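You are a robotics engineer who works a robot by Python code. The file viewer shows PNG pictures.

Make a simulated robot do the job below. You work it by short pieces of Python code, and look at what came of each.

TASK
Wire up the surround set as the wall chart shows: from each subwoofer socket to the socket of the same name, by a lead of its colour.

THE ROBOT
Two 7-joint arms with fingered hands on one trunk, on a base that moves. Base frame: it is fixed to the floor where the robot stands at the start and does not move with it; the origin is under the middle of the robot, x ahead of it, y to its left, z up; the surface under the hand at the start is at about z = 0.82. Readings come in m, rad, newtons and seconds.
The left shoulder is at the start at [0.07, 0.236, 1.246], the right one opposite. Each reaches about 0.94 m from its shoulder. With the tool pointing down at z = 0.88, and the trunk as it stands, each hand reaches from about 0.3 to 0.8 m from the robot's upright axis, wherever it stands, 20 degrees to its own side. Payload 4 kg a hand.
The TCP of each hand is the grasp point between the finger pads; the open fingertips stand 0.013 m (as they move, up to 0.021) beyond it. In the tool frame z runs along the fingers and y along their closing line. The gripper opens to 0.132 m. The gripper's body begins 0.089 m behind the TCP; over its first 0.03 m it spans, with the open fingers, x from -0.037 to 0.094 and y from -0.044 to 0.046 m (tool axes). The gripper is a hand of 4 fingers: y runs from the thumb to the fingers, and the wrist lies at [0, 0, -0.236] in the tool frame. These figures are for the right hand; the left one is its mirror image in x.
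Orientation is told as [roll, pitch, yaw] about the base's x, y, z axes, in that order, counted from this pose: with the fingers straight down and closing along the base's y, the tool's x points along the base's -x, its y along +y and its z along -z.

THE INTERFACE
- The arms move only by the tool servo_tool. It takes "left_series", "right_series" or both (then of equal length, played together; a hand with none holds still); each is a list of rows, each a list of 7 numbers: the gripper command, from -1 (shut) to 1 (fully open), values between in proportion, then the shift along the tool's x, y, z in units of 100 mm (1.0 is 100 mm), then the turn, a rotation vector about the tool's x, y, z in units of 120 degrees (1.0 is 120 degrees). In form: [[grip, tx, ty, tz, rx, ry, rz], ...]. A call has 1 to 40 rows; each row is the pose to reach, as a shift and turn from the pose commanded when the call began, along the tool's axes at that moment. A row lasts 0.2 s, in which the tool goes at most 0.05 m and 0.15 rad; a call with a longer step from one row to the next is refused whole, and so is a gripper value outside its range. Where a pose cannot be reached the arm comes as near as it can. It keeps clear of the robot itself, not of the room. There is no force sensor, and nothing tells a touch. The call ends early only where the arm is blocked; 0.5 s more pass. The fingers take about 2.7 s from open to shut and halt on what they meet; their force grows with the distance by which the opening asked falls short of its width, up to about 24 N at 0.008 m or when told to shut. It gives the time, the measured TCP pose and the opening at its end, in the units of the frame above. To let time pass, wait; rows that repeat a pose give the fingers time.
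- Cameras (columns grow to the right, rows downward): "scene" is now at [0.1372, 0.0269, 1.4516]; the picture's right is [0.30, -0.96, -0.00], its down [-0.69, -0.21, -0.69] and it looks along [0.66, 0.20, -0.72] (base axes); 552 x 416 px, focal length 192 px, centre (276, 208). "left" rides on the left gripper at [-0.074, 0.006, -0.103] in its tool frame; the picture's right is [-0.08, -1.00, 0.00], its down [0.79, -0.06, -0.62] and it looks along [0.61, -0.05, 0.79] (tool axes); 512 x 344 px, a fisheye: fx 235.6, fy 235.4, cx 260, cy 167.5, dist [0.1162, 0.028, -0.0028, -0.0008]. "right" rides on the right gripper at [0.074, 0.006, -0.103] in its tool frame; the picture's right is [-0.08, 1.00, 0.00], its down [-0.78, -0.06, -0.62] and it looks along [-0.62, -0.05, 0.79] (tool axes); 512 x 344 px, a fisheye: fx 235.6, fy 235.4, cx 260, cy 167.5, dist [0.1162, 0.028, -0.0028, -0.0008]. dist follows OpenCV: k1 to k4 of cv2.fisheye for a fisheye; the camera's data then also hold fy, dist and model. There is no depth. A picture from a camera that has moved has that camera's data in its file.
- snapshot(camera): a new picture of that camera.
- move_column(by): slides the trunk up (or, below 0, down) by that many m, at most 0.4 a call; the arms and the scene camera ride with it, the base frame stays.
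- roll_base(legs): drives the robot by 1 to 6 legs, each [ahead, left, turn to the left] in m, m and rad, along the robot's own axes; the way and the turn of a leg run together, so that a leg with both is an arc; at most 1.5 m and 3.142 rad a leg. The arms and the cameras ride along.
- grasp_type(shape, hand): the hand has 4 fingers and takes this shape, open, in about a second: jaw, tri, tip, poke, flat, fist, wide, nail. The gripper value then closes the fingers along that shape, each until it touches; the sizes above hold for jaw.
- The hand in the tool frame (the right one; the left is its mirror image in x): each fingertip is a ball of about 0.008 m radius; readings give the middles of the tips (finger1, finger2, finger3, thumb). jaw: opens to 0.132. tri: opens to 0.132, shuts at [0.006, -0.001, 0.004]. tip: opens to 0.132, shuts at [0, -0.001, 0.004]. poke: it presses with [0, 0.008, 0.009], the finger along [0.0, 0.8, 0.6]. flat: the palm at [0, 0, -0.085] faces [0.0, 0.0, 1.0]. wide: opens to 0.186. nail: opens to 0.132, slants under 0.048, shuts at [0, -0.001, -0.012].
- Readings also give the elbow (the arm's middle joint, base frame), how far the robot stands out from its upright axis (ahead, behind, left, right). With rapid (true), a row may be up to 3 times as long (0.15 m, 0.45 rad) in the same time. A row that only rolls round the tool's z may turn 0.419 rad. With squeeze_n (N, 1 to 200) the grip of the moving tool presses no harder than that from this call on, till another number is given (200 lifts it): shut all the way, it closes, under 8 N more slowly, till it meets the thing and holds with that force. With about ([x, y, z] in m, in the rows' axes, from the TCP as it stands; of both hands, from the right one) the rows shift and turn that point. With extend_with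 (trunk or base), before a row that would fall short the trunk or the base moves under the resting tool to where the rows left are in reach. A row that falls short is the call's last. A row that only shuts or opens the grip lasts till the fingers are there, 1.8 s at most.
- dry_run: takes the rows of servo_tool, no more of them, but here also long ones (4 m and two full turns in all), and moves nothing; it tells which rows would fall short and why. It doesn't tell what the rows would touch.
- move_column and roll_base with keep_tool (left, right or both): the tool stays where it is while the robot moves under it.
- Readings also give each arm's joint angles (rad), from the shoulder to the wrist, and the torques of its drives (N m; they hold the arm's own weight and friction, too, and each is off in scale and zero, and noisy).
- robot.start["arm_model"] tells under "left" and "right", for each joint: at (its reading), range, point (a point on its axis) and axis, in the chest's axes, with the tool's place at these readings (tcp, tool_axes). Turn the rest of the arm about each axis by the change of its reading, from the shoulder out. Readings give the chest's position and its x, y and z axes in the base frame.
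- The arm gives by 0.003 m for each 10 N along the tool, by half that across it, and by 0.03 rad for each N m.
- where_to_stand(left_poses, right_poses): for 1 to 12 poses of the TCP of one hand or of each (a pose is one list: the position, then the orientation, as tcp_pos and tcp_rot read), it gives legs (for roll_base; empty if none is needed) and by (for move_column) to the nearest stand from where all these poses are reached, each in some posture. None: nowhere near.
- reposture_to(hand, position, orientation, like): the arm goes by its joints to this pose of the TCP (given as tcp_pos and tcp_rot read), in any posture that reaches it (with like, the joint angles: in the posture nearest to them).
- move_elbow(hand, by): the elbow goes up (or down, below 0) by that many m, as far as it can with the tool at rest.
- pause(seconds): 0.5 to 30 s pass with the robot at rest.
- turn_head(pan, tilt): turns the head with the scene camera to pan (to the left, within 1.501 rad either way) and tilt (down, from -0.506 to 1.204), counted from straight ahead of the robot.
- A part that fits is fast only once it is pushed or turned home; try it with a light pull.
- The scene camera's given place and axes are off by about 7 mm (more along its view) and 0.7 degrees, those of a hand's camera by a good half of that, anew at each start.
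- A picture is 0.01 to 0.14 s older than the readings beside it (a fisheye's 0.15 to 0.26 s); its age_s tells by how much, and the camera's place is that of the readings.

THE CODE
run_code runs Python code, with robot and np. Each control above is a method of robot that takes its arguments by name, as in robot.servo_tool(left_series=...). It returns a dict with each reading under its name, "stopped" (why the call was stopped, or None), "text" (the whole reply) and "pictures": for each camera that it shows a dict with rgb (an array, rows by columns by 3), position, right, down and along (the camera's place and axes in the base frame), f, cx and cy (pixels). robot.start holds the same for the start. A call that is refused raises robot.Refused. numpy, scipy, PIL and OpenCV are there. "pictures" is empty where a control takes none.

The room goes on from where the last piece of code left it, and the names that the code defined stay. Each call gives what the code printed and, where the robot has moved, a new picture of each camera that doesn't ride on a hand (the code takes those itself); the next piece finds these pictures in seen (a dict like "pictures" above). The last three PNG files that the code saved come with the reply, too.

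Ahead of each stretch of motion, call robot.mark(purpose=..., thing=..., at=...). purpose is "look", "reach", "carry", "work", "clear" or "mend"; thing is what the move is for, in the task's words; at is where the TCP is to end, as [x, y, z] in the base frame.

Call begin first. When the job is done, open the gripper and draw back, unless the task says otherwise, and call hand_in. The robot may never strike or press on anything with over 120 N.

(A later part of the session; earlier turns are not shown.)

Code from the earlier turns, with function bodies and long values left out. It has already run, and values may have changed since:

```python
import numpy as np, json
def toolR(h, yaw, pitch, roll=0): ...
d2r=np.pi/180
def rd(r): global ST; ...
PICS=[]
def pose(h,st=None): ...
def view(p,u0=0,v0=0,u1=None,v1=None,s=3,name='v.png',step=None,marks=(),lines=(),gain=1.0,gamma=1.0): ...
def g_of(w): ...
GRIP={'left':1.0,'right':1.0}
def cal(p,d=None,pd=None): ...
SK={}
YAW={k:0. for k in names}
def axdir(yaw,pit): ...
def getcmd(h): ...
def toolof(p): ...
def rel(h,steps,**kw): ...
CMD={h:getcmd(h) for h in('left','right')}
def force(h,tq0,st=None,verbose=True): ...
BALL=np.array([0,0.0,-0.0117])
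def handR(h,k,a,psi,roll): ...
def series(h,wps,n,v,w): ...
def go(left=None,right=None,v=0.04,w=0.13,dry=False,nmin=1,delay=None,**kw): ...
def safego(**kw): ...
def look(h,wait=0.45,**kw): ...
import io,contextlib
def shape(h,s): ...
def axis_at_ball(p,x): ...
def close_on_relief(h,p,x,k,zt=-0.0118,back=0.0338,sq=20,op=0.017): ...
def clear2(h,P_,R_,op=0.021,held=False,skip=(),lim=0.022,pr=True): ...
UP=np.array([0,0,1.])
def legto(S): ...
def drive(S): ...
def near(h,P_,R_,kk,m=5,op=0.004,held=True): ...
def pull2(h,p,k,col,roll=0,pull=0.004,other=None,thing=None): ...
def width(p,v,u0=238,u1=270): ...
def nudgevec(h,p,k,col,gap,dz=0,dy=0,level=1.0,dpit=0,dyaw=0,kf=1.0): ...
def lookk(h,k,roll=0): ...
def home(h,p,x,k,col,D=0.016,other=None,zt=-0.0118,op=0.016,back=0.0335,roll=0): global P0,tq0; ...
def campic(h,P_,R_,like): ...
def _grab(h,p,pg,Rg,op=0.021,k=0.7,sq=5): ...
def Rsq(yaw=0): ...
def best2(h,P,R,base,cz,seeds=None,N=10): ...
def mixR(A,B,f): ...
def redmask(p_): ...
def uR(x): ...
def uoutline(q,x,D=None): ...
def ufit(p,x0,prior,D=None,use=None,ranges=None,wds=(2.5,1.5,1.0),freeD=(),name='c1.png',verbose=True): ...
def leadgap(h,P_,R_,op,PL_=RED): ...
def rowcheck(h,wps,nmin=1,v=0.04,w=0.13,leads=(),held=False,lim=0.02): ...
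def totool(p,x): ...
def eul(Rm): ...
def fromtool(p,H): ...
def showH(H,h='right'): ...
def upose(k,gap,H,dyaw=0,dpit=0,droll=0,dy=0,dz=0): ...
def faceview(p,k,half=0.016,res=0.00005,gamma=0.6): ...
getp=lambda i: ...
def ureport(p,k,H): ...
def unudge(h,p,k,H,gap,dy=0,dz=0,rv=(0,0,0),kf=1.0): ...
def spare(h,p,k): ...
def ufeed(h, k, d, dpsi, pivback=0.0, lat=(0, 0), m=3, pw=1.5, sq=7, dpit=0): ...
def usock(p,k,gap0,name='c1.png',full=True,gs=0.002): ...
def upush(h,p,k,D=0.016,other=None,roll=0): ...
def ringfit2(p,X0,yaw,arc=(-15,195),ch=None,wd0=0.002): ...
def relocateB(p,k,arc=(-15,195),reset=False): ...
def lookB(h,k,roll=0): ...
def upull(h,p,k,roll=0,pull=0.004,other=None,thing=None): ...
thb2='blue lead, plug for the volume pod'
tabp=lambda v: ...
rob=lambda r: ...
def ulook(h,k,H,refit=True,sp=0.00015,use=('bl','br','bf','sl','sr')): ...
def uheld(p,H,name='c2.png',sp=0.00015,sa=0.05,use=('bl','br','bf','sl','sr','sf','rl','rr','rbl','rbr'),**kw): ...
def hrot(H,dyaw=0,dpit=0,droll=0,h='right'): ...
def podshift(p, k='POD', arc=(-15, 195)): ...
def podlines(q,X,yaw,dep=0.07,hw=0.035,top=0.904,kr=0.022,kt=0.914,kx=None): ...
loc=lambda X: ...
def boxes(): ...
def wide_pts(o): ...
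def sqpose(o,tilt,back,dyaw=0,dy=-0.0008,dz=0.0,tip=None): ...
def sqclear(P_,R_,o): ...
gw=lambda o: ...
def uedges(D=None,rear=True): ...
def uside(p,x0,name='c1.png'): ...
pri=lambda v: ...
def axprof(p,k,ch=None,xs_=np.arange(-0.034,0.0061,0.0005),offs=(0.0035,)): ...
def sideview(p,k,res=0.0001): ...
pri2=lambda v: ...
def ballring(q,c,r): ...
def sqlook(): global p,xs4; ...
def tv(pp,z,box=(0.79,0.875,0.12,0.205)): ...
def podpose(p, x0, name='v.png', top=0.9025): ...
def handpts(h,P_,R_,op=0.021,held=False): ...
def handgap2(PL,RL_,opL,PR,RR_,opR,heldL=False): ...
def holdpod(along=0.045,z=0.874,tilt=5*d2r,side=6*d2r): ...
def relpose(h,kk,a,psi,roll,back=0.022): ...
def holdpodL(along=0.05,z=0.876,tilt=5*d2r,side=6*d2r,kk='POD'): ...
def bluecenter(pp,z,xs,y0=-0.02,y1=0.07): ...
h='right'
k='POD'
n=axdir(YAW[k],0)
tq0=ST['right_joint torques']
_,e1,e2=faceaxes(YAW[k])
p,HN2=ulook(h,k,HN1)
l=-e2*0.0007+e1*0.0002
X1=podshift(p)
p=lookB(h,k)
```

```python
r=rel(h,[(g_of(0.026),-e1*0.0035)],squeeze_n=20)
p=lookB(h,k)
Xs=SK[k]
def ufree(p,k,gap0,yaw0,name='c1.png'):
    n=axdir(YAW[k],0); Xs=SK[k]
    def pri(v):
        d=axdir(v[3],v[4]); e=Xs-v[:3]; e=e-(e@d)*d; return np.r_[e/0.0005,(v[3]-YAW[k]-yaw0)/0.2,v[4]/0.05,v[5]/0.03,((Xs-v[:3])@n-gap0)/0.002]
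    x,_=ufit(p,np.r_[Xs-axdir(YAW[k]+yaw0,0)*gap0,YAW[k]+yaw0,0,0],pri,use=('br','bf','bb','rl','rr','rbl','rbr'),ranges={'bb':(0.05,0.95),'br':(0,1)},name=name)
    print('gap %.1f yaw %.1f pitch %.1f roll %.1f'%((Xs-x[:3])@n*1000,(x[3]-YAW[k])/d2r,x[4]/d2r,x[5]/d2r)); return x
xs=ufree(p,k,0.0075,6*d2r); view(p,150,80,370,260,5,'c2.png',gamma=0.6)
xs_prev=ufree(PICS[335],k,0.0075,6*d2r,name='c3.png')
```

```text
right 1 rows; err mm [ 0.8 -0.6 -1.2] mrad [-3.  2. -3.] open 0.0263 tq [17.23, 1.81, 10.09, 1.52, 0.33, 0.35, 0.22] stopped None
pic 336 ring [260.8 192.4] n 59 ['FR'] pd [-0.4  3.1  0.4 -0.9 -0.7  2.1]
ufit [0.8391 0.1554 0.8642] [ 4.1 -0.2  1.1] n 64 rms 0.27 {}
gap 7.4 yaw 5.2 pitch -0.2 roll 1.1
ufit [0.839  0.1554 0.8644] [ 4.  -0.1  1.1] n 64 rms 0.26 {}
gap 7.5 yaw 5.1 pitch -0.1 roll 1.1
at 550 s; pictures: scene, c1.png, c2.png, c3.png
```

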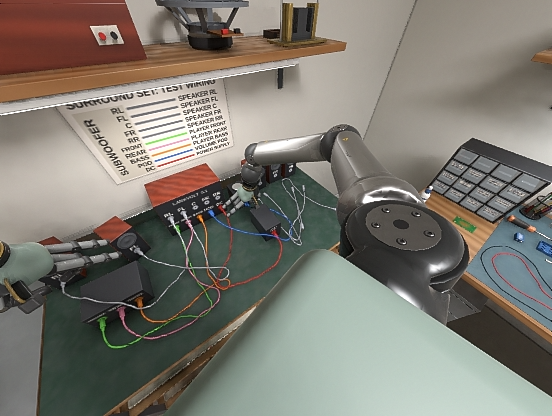

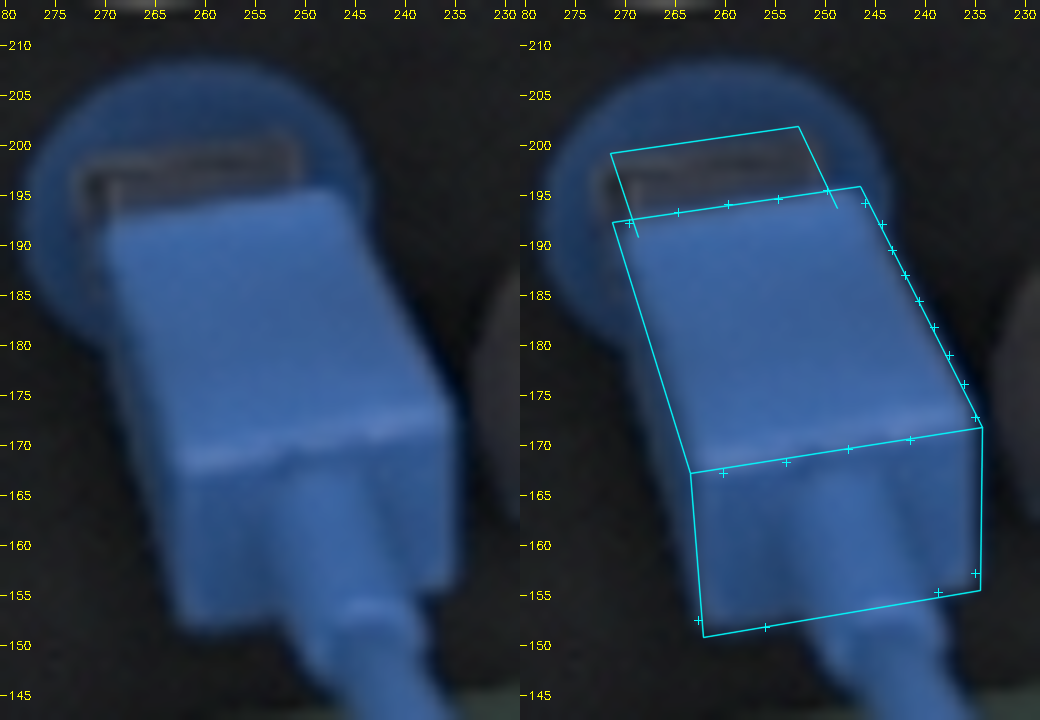

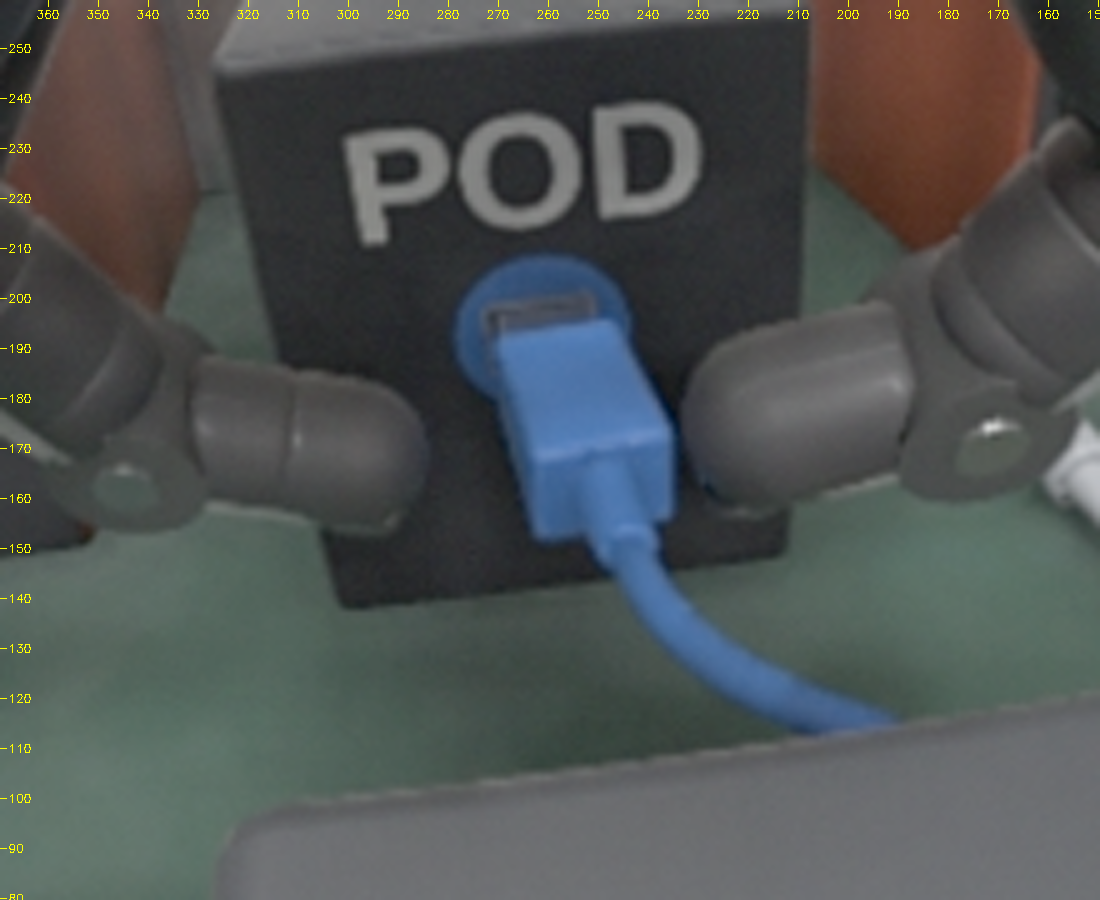

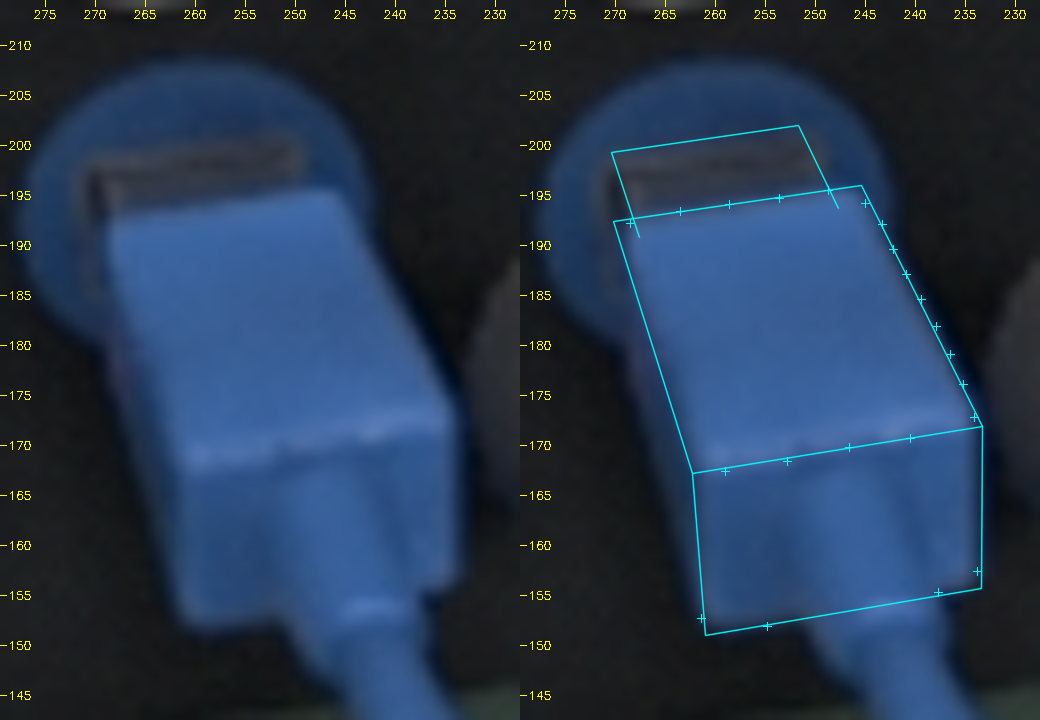

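```python
P_,R_=CMD[h]; Rq=toolR('right',85*d2r,0); Pq=np.array([0.825,0.15,0.975])
robot.mark(purpose='clear',thing=thb2,at=[float(a) for a in Pq])
wps=[(P_+np.array([-0.002,0,0.022]),R_,g_of(0.03)),(P_+np.array([-0.004,0,0.06]),mixR(R_,Rq,0.08),g_of(0.05)),(Pq,Rq,g_of(0.09))]
res=rowcheck(h,wps,w=0.145)
r=safego(right=wps,w=0.145)
shape('right','jaw')
p=look(h,keep=False); view(p,0,0,512,344,2.2,'c1.png',gamma=0.7,lines=podlines(cal(p),SK['POD'],YAW['POD'],0.1,0.033,0.9025,0.0235,0.917)+uoutline(cal(p),xs))
```

```text
right 13 rows {'plug sDC': (19.0, 'f3', 0)}
13 rows; every row is in reach
right
right 13 rows; err mm [-0.2  0.2  1.9] mrad [-3. -2. -6.] open 0.0881 tq [20.48, -3.94, 8.47, -1.14, -0.25, 0.42, 0.19] stopped None
right jaw open 0.1309 t 553.9
pic 337 no rings
at 554 s; pictures: scene, c1.png
```

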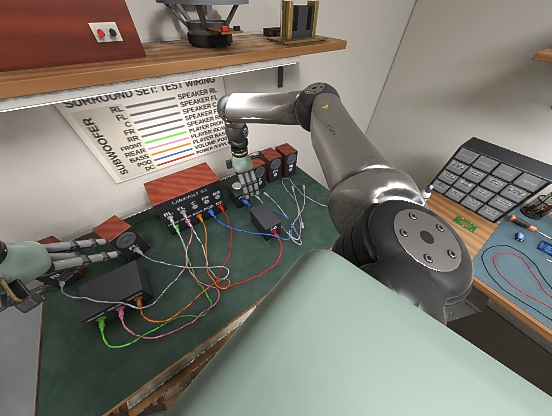

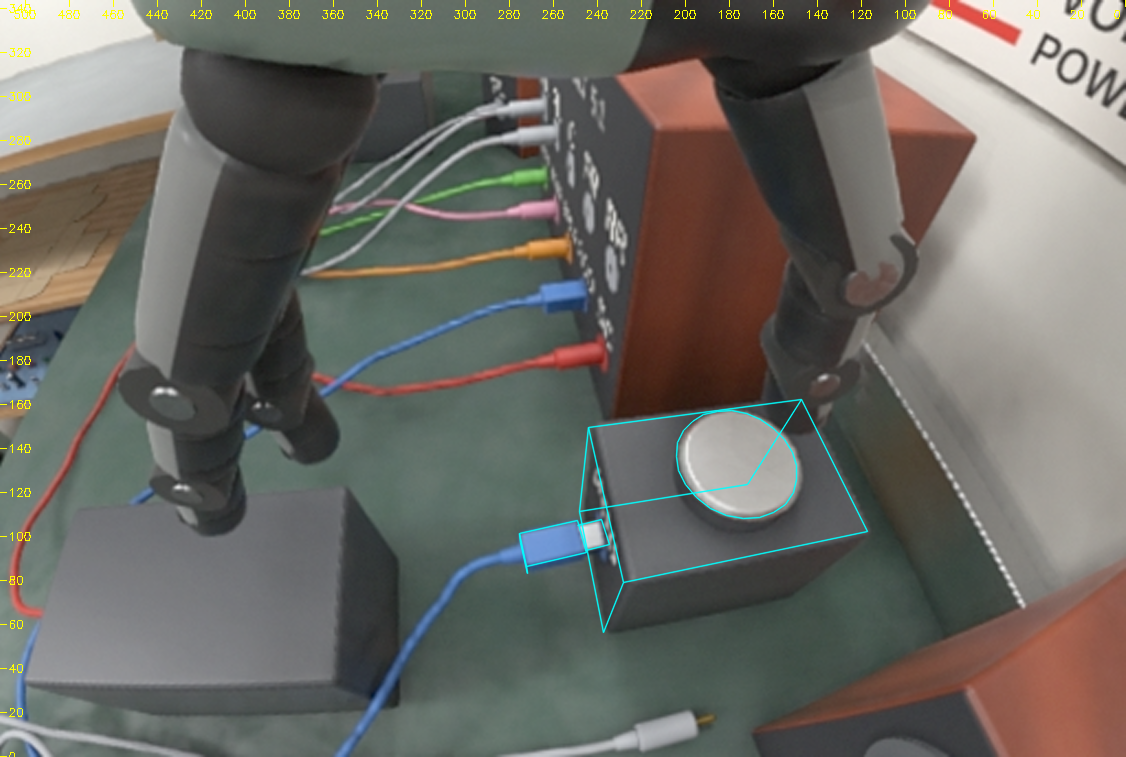

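```python
S=np.array([0.135,0.2,0.1]); PR,RR=holdpod(0.05,0.876,1*d2r,6*d2r)
robot.mark(purpose='reach',thing='volume pod',at=[float(a) for a in PR])
r=rd(robot.roll_base(legs=[legto(S)],keep_tool='right')); print(r['robot x, y, heading'],r['stopped'],r['time'],r['right_tcp_pos'],r['left_tcp_pos'])
r=rd(robot.move_column(by=-0.085,keep_tool='right')); print(r['chest position'],r['stopped'],r['time'],r['right_tcp_pos'],r['left_tcp_pos'])
for h_ in('left','right'): CMD[h_]=getcmd(h_)
print(ST['right_joint angles'],ST['left_joint angles'])
r=rd(robot.turn_head(pan=-0.1,tilt=0.85))
```

```text
[0.1317, 0.1983, 0.093] None 559.6 [0.8259, 0.153, 0.9754] [0.6508, 0.3634, 1.1201]
[0.1364, 0.2021, 1.239] None 561.6 [0.826, 0.1532, 0.9781] [0.6513, 0.3622, 1.0339]
left cmd [0.6516 0.3614 1.0349] [-0.0065  0.2073 -3.0157] res 0.001 meas [0.6513, 0.3622, 1.0339] [-0.008, 0.209, -3.016] 0.7
right cmd [0.8237 0.1509 0.9759] [1.9000e-03 2.0000e-04 1.4716e+00] res 0.0015 meas [0.826, 0.1532, 0.9781] [-0.001, -0.003, 1.476] 0.8
[1.784, 0.054, -1.979, 0.726, -1.463, 0.435, -0.728] [2.14, 0.456, -1.967, 1.944, -1.251, 0.211, 1.489]
at 563 s; pictures: scene
```

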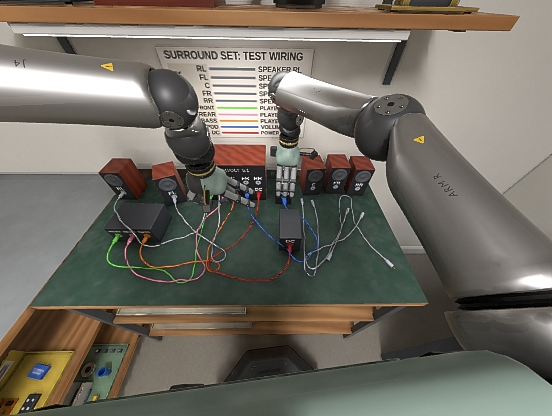

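```python
PR,RR=holdpod(0.050,0.876,1*d2r,6*d2r); HR=PR-RR[:,2]*0.066+np.array([-0.003,0,0])
P_,R_=CMD['right']
wR=[(HR+np.array([-0.03,-0.002,0.018]),mixR(R_,RR,0.7),g_of(0.084)),(HR,RR),(PR,RR)]
rowcheck('right',wR,w=0.145)
RLl=handR('left',k,12*d2r,4*d2r,10*d2r); PL0=SK[k]-n*(0.0355+0.0074)-RLl@BALL-e1*0.004
HL=PL0+np.array([-0.014,0.02,0.07])
wL=[(HL+np.array([-0.02,0.04,0.02]),RLl,g_of(0.022)),(HL,RLl)]
rowcheck('left',wL); clear2('left',PL0,RLl,0.022)
print(handgap2(HL,RLl,0.022,HR,RR,0.084),handgap2(HL,RLl,0.022,PR,RR,0.066),handgap2(PL0,RLl,0.022,PR,RR,0.066),handgap2(PL0+n*0.012,RLl,0.005,PR,RR,0.066,True))
r=go(right=wR,left=wL+[(PL0,RLl),(PL0+n*0.022,RLl)],dry=True,w=0.145)
r=go(right=wR[:2],left=wL,dry=True,w=0.145)
```

```text
right 15 rows {'C': (7.0, 'f1P', 12), 'sBASS': (8.0, 'thP', 14), 'POD': (8.0, 'th', 13), 'knob': (15.0, 'th', 12)}
left 9 rows {}
clear DC cam 13
(0.043, 'body-25,30,-105', 'body-25,-30,-105') (0.045, 'f3DP6', 'body-25,30,-105') (0.037, 'body-25,30,-105', 'body-25,30,-105') (0.025, 'f3DP6', 'f3P')
15 rows; right hand would fall short: row 12, 13, 14, 15 (row 12: joint 3 at its end (1 is at the shoulder); short by 0.008 m and 0.087 rad; another posture of the arm reaches the last pose; with extend_with the robot looks for a place from which the rows are in reach)
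left
  least gap between hands -0.011
13 rows; right hand would fall short: row 12, 13 (row 12: joint 3 at its end (1 is at the shoulder); short by 0.007 m and 0.087 rad; another posture of the arm reaches the last pose; with extend_with the robot looks for a place from which the rows are in reach)
left
  least gap between hands 0.027
at 563 s; pictures: scene
```

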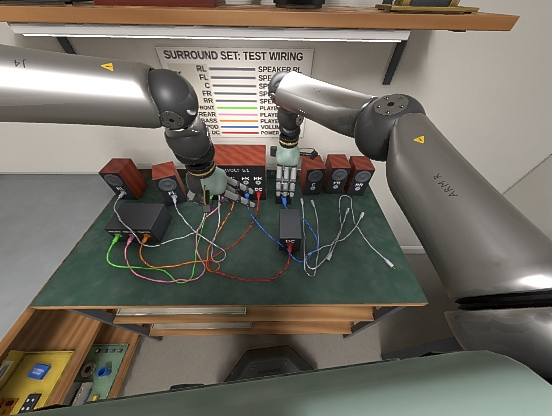

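```python
base=ST['robot x, y, heading']; cz=ST['chest position'][2]
print(best2('right',PR,RR,base,cz), best2('right',PR,RR,base,cz,[ST['right_joint angles'][:6]+[-2.4]]))
for ti,th,al in((3,9,0.05),(5,10,0.05),(5,10,0.055),(7,12,0.055),(7,12,0.06)):
    PR,RR=holdpod(al,0.876,ti*d2r,6*d2r); _,RH=holdpod(al,0.876,th*d2r,6*d2r); HR=PR+np.array([-0.012,-0.004,0.064])
    wR=[(HR+np.array([-0.02,-0.002,0.02]),mixR(R_,RH,0.7),g_of(0.084)),(HR,RH),(PR,RR),(PR-n*0.005,RR)]
    print(ti,th,al,handgap2(PL0+n*0.012,RLl,0.005,PR,RR,0.066,True),best2('right',PR,RR,base,cz,[ST['right_joint angles'][:6]+[-2.4]])[:3]); r=go(right=wR,dry=True,w=0.145)
```

```text
('ok', 0.28, [1.18, -0.12, 0.05, 0.4, -0.29, -1.54, 2.07], [0.55, 0.04, 1.14]) ('FAIL 0.024', 0.0, [1.59, -0.11, -2.57, 0.39, -0.85, 0.93, -2.12], [0.56, 0.05, 1.22])
3 9 0.05 (0.022, 'body-25,30,-105', 'body-25,30,-105') ('FAIL 0.014', 0.0, [1.58, -0.12, -2.57, 0.39, -0.84, 0.91, -2.11])
15 rows; right hand would fall short: row 15 (row 15: joint 3 at its end (1 is at the shoulder); short by 0.005 m and 0.017 rad; another posture of the arm reaches the last pose; with extend_with the robot looks for a place from which the rows are in reach)
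right
5 10 0.05 (0.017, 'w0.15', 'body-25,-30,-140') ('FAIL 0.006', 0.02, [1.59, -0.11, -2.55, 0.41, -0.84, 0.87, -2.1])
15 rows; every row is in reach
right
5 10 0.055 (0.022, 'w0.15', 'body-25,-30,-140') ('FAIL 0.010', 0.0, [1.58, -0.12, -2.57, 0.39, -0.82, 0.88, -2.09])
15 rows; every row is in reach
right
7 12 0.055 (0.017, 'w0.15', 'body-25,-30,-140') ('FAIL 0.005', 0.08, [1.59, -0.1, -2.48, 0.41, -0.88, 0.79, -2.15])
15 rows; every row is in reach
right
7 12 0.06 (0.022, 'w0.15', 'body-25,-30,-140') ('FAIL 0.007', 0.02, [1.58, -0.11, -2.55, 0.39, -0.82, 0.84, -2.09])
15 rows; every row is in reach
right
at 563 s; pictures: scene
```

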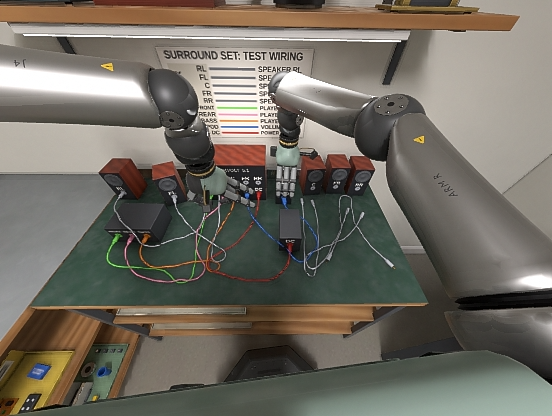

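```python
def dry2(left,right,**kw):
    with contextlib.redirect_stdout(io.StringIO()): r=go(left=left,right=right,dry=True,**kw)
    return [l[:260] for l in r['text'].split('\n') if 'fingertips' not in l]
for ti,al,sd,a,ro in((7,0.055,6,13,14),(7,0.058,7,13,16),(6,0.055,7,13,16),(8,0.06,7,13,16)):
    PR,RR=holdpod(al,0.876,ti*d2r,sd*d2r); _,RH=holdpod(al,0.876,12*d2r,5*d2r); HR=PR+np.array([-0.012,-0.003,0.064])
    wR=[(HR+np.array([-0.02,-0.002,0.02]),mixR(R_,RH,0.7),g_of(0.082)),(HR,RH),(PR,RR),(PR-n*0.005,RR)]
    RLl=handR('left',k,a*d2r,4*d2r,ro*d2r); PL0=SK[k]-n*(0.0355+0.0074)-RLl@BALL-e1*0.004; HL=PL0+np.array([-0.014,0.02,0.07])
    wL=[(HL+np.array([-0.02,0.04,0.02]),RLl,g_of(0.022)),(HL,RLl),(PL0,RLl),(PL0+n*0.020,RLl)]
    print(ti,al,sd,a,ro,handgap2(PL0+n*0.012,RLl,0.005,PR,RR,0.066,True),dry2(wL,wR,w=0.145)); clear2('left',PL0,RLl,0.022); rowcheck('right',wR,w=0.145)
```

```text
7 0.055 6 13 14 (0.021, 'w0.15', 'body-25,-30,-140') ['every row is in reach']
clear DC cam 10
right 15 rows {'sBASS': (8.0, 'thP', 14), 'C': (11.0, 'f1P', 12), 'POD': (7.0, 'f3', 13), 'knob': (16.0, 'th', 12)}
7 0.058 7 13 16 (0.025, 'body-25,30,-105', 'body-25,-30,-105') ['every row is in reach']
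clear DC cam 9
right 15 rows {'sBASS': (9.0, 'thP', 13), 'C': (10.0, 'f1P', 12), 'POD': (6.0, 'f3', 14), 'knob': (16.0, 'th', 12)}
6 0.055 7 13 16 (0.024, 'body-25,30,-105', 'body-25,-30,-105') ['every row is in reach']
clear DC cam 9
right 15 rows {'sBASS': (9.0, 'thP', 13), 'C': (11.0, 'f1P', 12), 'POD': (6.0, 'f3', 14), 'knob': (16.0, 'th', 12)}
8 0.06 7 13 16 (0.024, 'body-25,30,-140', 'body-25,-30,-140') ['every row is in reach']
clear DC cam 9
right 15 rows {'sBASS': (9.0, 'thP', 13), 'C': (10.0, 'f1P', 12), 'POD': (6.0, 'f3', 14), 'knob': (16.0, 'th', 12)}
at 563 s; pictures: scene
```

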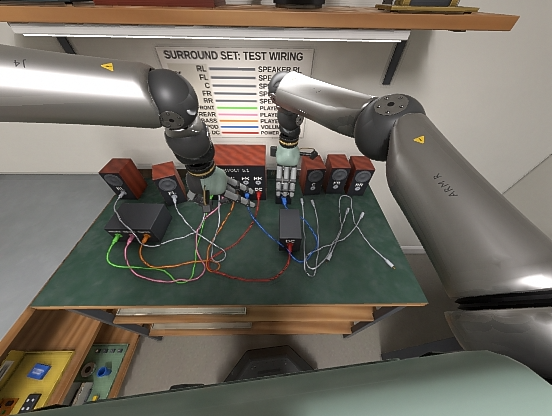

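```python
PR,RR=holdpod(0.055,0.876,7*d2r,6*d2r); _,RH=holdpod(0.055,0.876,12*d2r,5*d2r); HR=PR+np.array([-0.012,-0.003,0.064])
wR=[(HR+np.array([-0.02,-0.002,0.02]),mixR(R_,RH,0.7),g_of(0.082)),(HR,RH)]
RLl=handR('left',k,12*d2r,4*d2r,13*d2r); PL0=SK[k]-n*(0.0355+0.0074)-RLl@BALL-e1*0.004; HL=PL0+np.array([-0.030,0.015,0.058])
wL=[(HL+np.array([-0.02,0.04,0.02]),RLl,g_of(0.022)),(HL,RLl)]
rowcheck('left',wL); print(handgap2(HL,RLl,0.022,HR,RH,0.082))
robot.mark(purpose='reach',thing='volume pod and blue plug',at=[float(a) for a in HR])
r=safego(left=wL,right=wR,w=0.145)
print(ST['right_joint angles'],ST['left_joint angles'],ST['chest position'])
pl=look('left',keep=False); view(pl,0,0,512,344,2.2,'c1.png',gamma=0.7,lines=podlines(cal(pl),SK['POD'],YAW['POD'],0.1,0.033,0.9025,0.0235,0.917)+uoutline(cal(pl),xs))
p=look('right',keep=False); view(p,0,0,512,344,2.2,'c2.png',gamma=0.7,lines=podlines(cal(p),SK['POD'],YAW['POD'],0.1,0.033,0.9025,0.0235,0.917))
```

```text
left 9 rows {}
(0.037, 'body-25,30,-140', 'body-25,-30,-140')
13 rows; every row is in reach
left
  least gap between hands 0.018
left 13 rows; err mm [0.5 1.8 1.8] mrad [ 4. -4. -2.] open 0.0204 tq [30.56, 1.74, 7.95, -3.13, 0.78, -0.03, -0.09] stopped None
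right 13 rows; err mm [ 1.8 -0.5 -0.8] mrad [ 6. -5.  7.] open 0.0818 tq [25.28, -0.93, 6.88, -3.24, 0.07, 0.17, 0.26] stopped None
[1.824, 0.127, -2.222, 0.915, -0.988, 0.442, -2.108] [1.766, 0.003, -2.005, 1.22, -0.911, 0.223, 1.155] [0.138, 0.2015, 1.2336]
pic 338 pd [-0.2 -0.4 -0.2  0.4  0.4 -0.9] {'POD': [0.1, -0.5], 'sBASS': [-0.1, 0.0], 'sC': [-0.1, 0.0], 'sFR': [0.0, 0.2], 'sREAR': [0.0, -0.1]}
pic 339 no rings
at 567 s; pictures: scene, c1.png, c2.png
```

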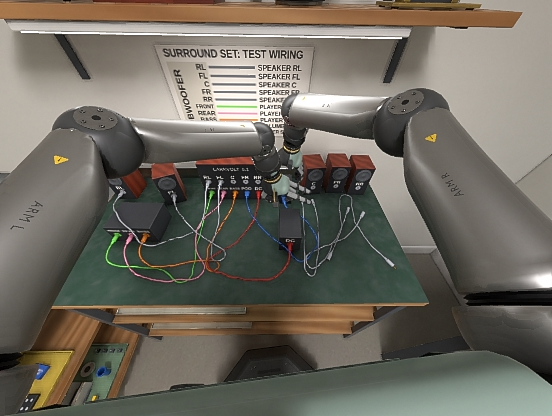

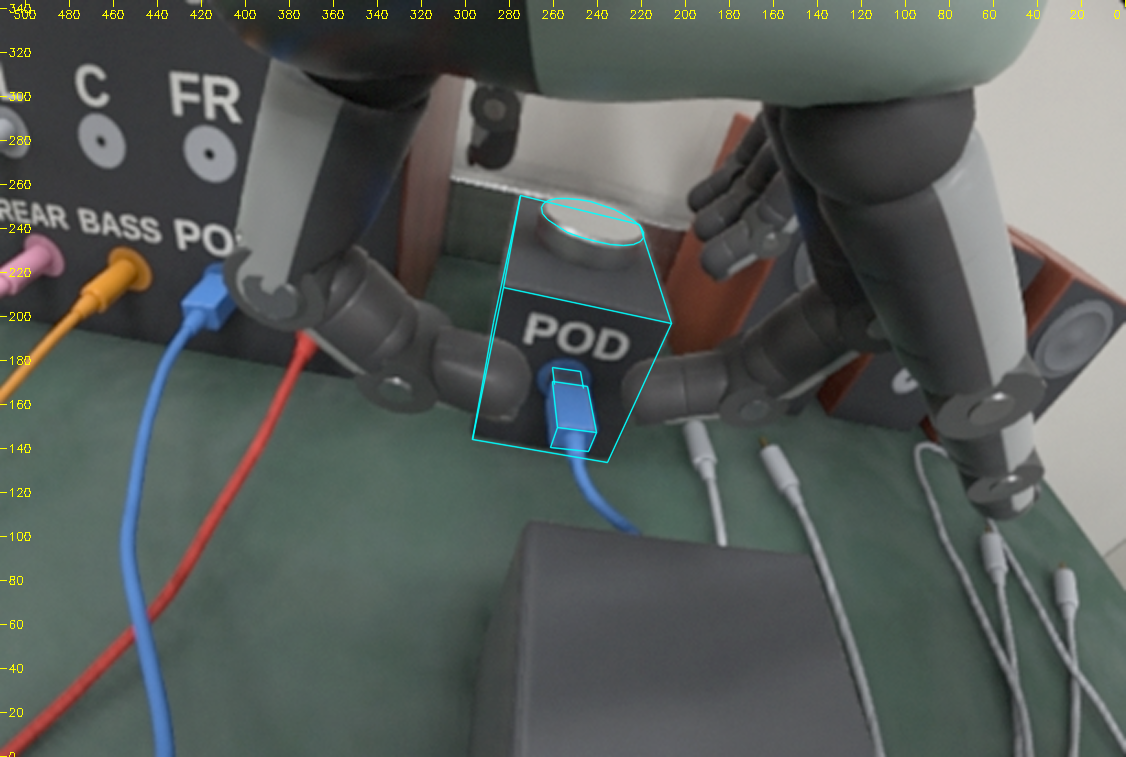

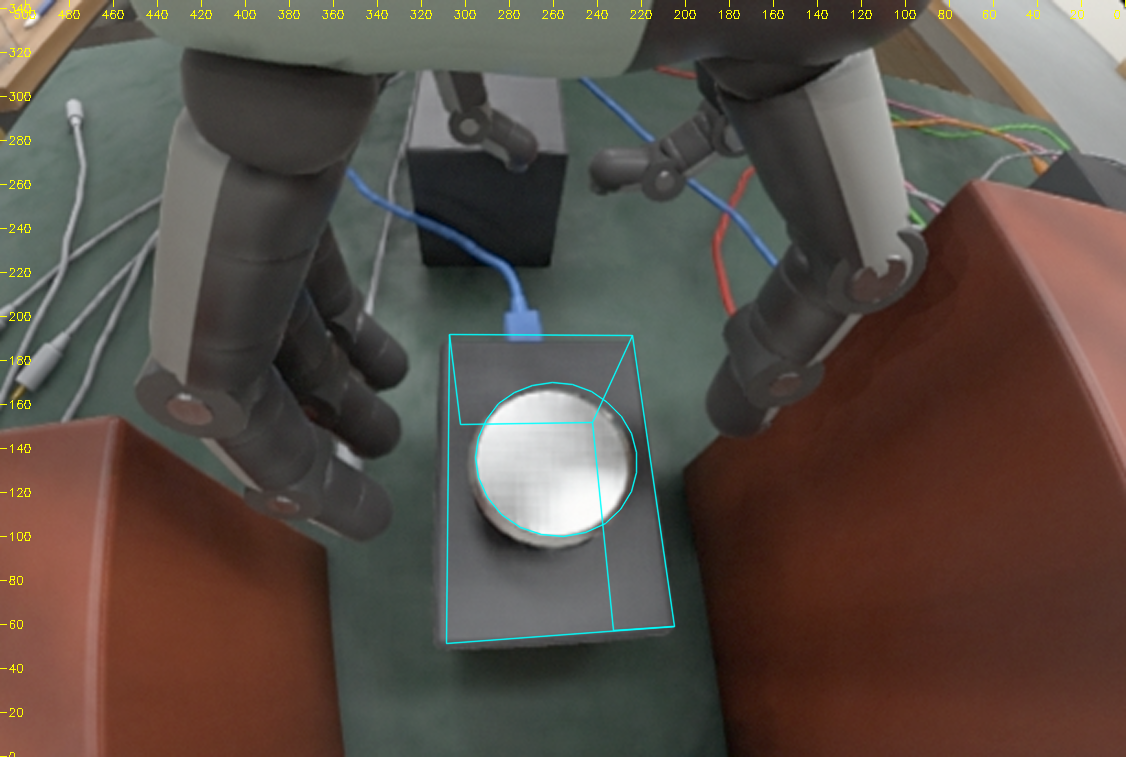

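```python
PR2=PR+np.array([0.001,-0.0018,0])
robot.mark(purpose='reach',thing='volume pod',at=[float(a) for a in PR2])
wps=[(PR2+np.array([-0.005,-0.002,0.03]),mixR(RH,RR,0.6),g_of(0.080)),(PR2,RR,g_of(0.076))]
rows=series('right',wps,5,0.03,0.13); rows+=[[-1.0]+rows[-1][1:]]
t=robot.dry_run(right_series=rows)['text'][:200]; print(t)
if 'every row' in t:
    r=rd(robot.servo_tool(right_series=rows,squeeze_n=24)); CMD['right']=(PR2,RR); GRIP['right']=-1.0
    print(r['stopped'],((pose('right')[0]-PR2)*1000).round(1),r['right_opening'],r['right_fingertips'],r['right_joint angles'])
    pl=look('left',keep=False); X1=podshift(pl); view(pl,150,90,370,290,5,'c1.png',gamma=0.6,lines=podlines(cal(pl),SK['POD'],YAW['POD'],0.1,0.033,0.9025,0.0235,0.917)+uoutline(cal(pl),xs))
    p=look('right',keep=False); view(p,0,0,512,344,2.2,'c2.png',gamma=0.7)
```

```text
every row is in reach
right fingertips at the last pose, as now bent (base frame): [[0.926, 0.105, 0.869], [0.903, 0.107, 0.867], [0.88, 0.107, 0.864], [0.904, 0.204, 0.878]]
None [1.7 1.7 0.2] 0.0648 [[0.0232, 0.0409, 0.0048], [-0.0007, 0.0413, 0.005], [-0.0226, 0.0414, 0.0046], [0.0001, -0.0402, 0.0031]] [1.625, -0.065, -2.438, 0.475, -0.909, 0.749, -2.176]
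pic 340 pd [ 0.2 -0.3 -0.2 -0.4  0.2 -0.2] {'POD': [0.1, 0.0], 'sBASS': [-0.0, -0.1], 'sC': [-0.1, -0.0], 'sFR': [-0.0, 0.1], 'sREAR': [0.1, -0.1]}
ring [254.4 170. ] 57 ['sBASS', 'sC', 'sFR', 'sREAR'] shift mm [ 0.5 -0.   0. ]
pic 341 no rings
at 570 s; pictures: scene, c1.png, c2.png
```

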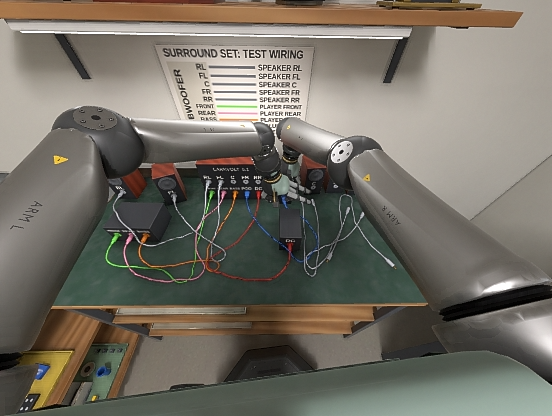

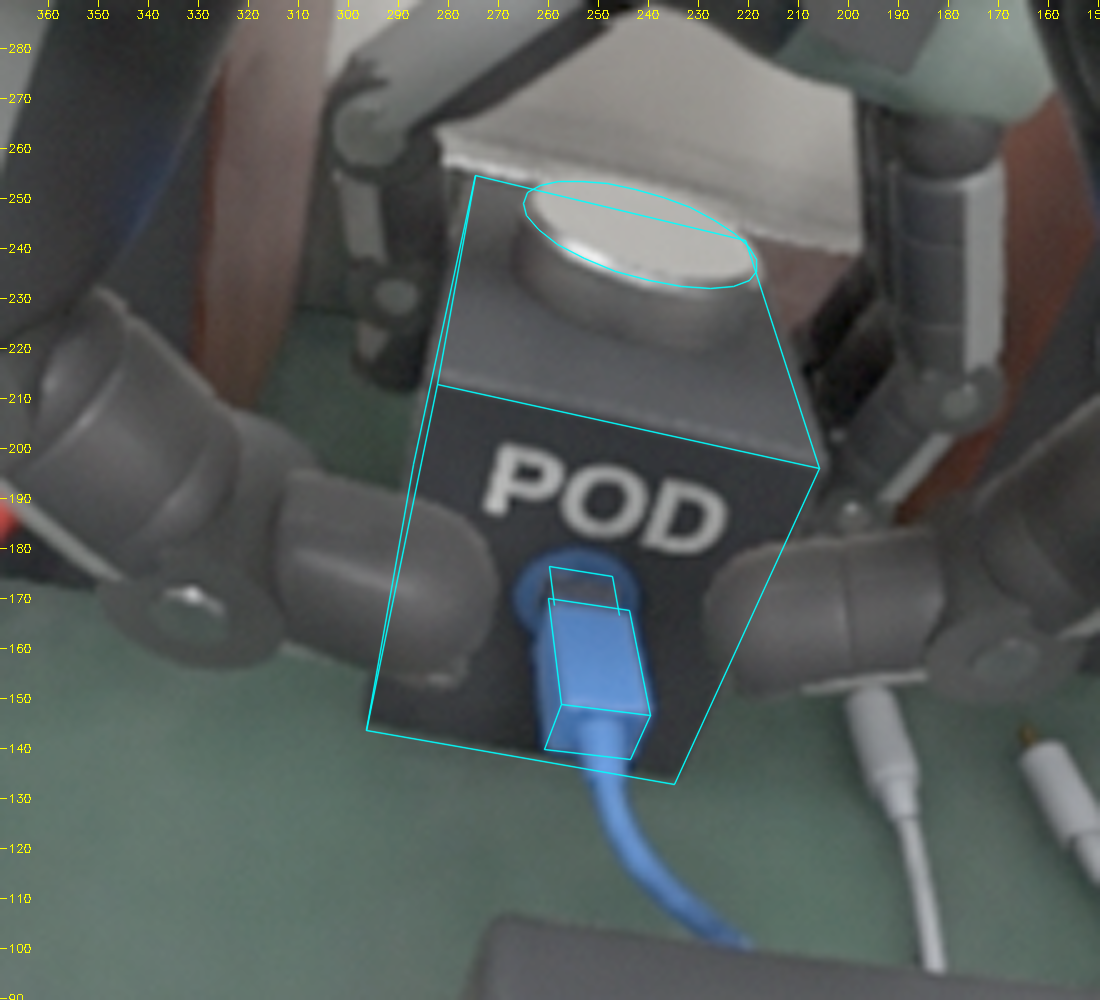

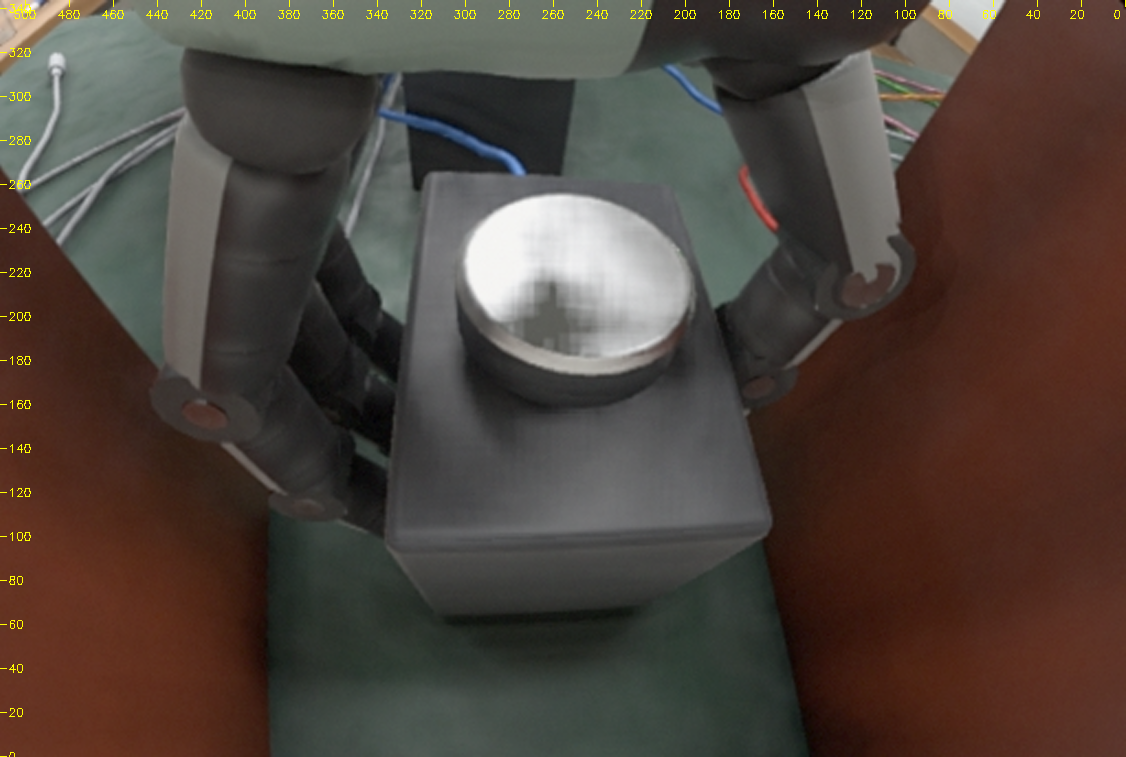

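```python
SK[k]=X1.copy(); h='left'
xs=ufree(pl,k,0.0074,5*d2r,name='c3.png')
Bt=xs[:3]-axdir(xs[3],xs[4])*0.0362; PL0=Bt-RLl@BALL; off=toolof(pl)[0]-CMD['left'][0]; print(Bt.round(4),(off*1000).round(1))
PLc=PL0-0.5*off+UP*0.0003
wL=[(PLc+np.array([-0.005,0.004,0.026]),RLl,g_of(0.021)),(PLc,RLl)]
res=rowcheck('left',wL,v=0.02)
robot.mark(purpose='reach',thing=thb2,at=[float(a) for a in PLc])
r=safego(left=wL,v=0.02)
pl=lookB('left',k,13*d2r); xs=ufree(pl,k,0.0074,5*d2r); axis_at_ball(pl,xs); view(pl,150,80,370,260,5,'c2.png',gamma=0.6); print(ST['left_fingertips'])
```

```text
ufit [0.8382 0.155  0.8645] [ 3.8 -1.1  1.3] n 62 rms 0.26 {}
gap 8.8 yaw 4.9 pitch -1.1 roll 1.3
[0.8021 0.1526 0.8652] [0.5 2.8 0.3]
left 5 rows {'DC': (13.0, 'f1P', 4)}
5 rows; every row is in reach
left
left 5 rows; err mm [ 1.6  0.9 -0.2] mrad [ 5. -3. -4.] open 0.0204 tq [31.09, 0.99, 6.44, -3.42, 0.88, -0.11, -0.12] stopped None
pic 342 ring [258.5 210.9] n 58 ['RR', 'sPOD'] pd [ 0.1 -0.3  1.4 -0.3 -0.9  0.7]
ufit [0.8391 0.1551 0.8645] [4.4 0.4 0.7] n 61 rms 0.24 {}
gap 8.0 yaw 5.5 pitch 0.4 roll 0.7
axis at ball plane [  0.   -0.3 -10.1] ball behind shoulder 36.6
[[-0.0232, 0.1031, -0.0111], [-0.0009, 0.0192, -0.0115], [0.0227, 0.1014, -0.0113], [0.0001, -0.0198, -0.012]]
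at 572 s; pictures: scene, c3.png, c1.png, c2.png
```

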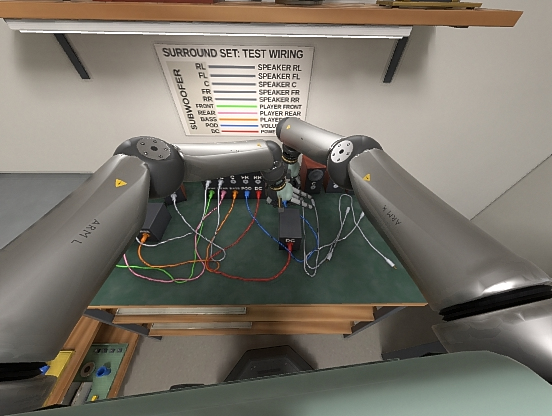

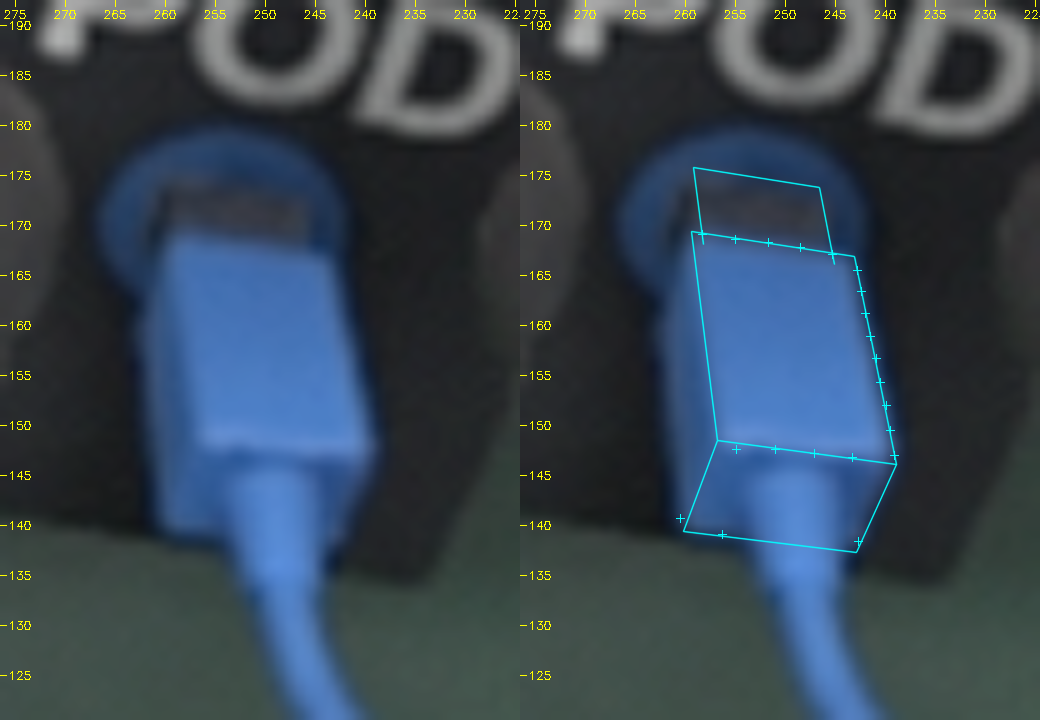

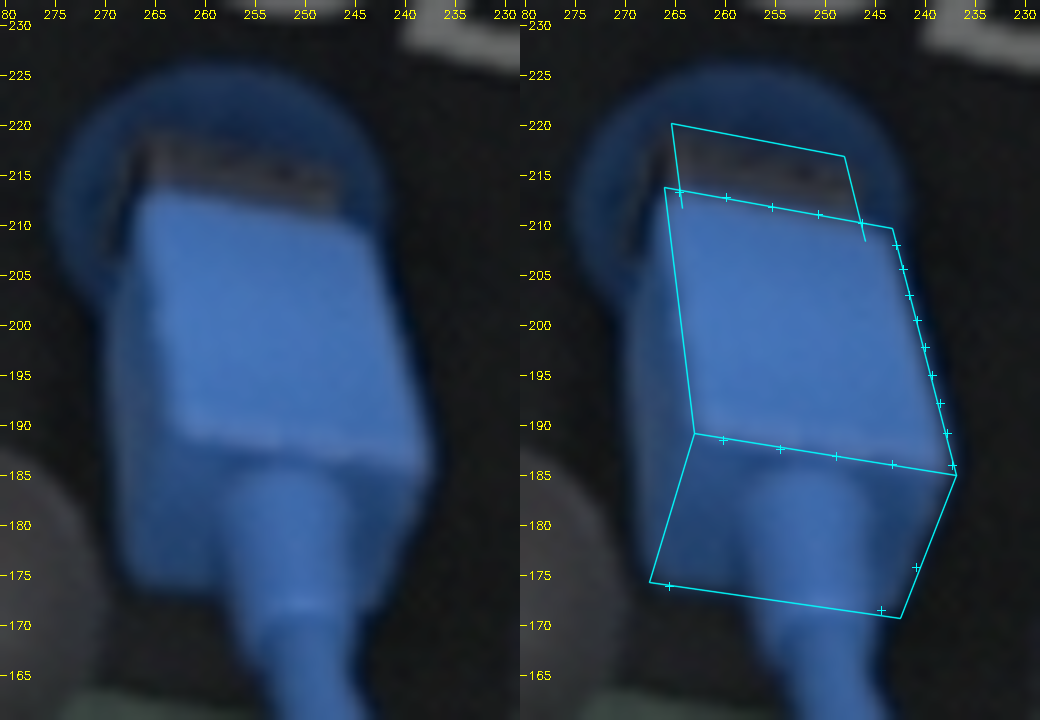

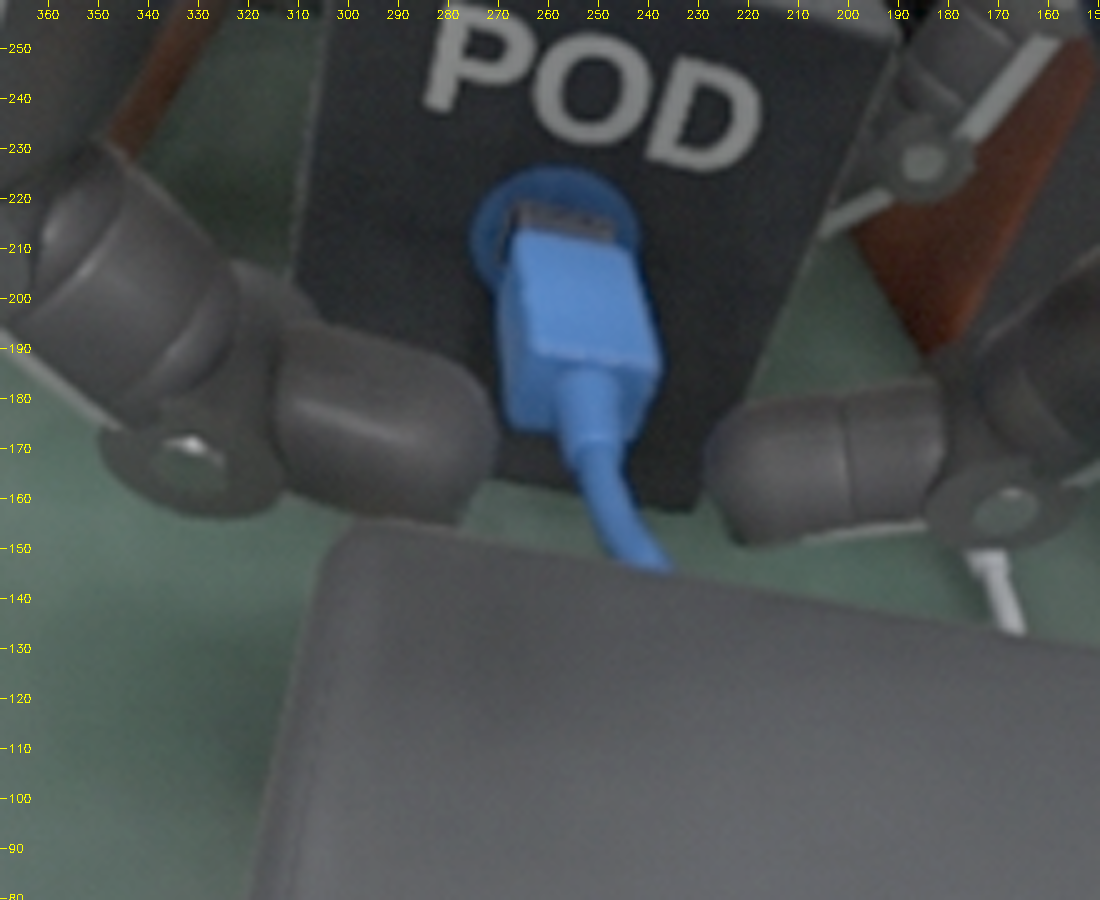

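```python
x_=xs.copy(); x_[3]-=2.0*d2r
r=close_on_relief('left',pl,x_,k,back=0.0355,op=0.021); tq0=ST['left_joint torques']; tqR=ST['right_joint torques']
pl=lookB('left',k,13*d2r); xs=ufree(pl,k,0.0074,3*d2r); axis_at_ball(pl,xs); view(pl,150,80,370,260,5,'c2.png',gamma=0.6); print(ST['left_fingertips'])
```

```text
axis at ball plane [  0.   -1.5 -10.4] ball behind shoulder 36.6
shift [ 0.9  0.3 -1.1]
left 2 rows; err mm [-0.4  1.7 -0.6] mrad [ 5. -3. -2.] open 0.0026 tq [31.94, 1.54, 6.81, -3.88, 1.17, -0.44, -0.16] stopped None
pic 343 ring [256.9 213.5] n 58 ['RR', 'sPOD'] pd [ 0.4 -0.7  0.3 -1.1 -0.3 -0.1]
ufit [0.8392 0.1552 0.8641] [ 4.7  1.5 -0.2] n 53 rms 0.19 {}
gap 7.8 yaw 5.8 pitch 1.5 roll -0.2
axis at ball plane [  0.    0.5 -11.2] ball behind shoulder 36.4
[[-0.0228, 0.0985, -0.0087], [-0.0004, 0.0065, -0.0123], [0.0229, 0.0961, -0.0074], [-0.0003, -0.011, -0.013]]
at 573 s; pictures: scene, c1.png, c2.png
```

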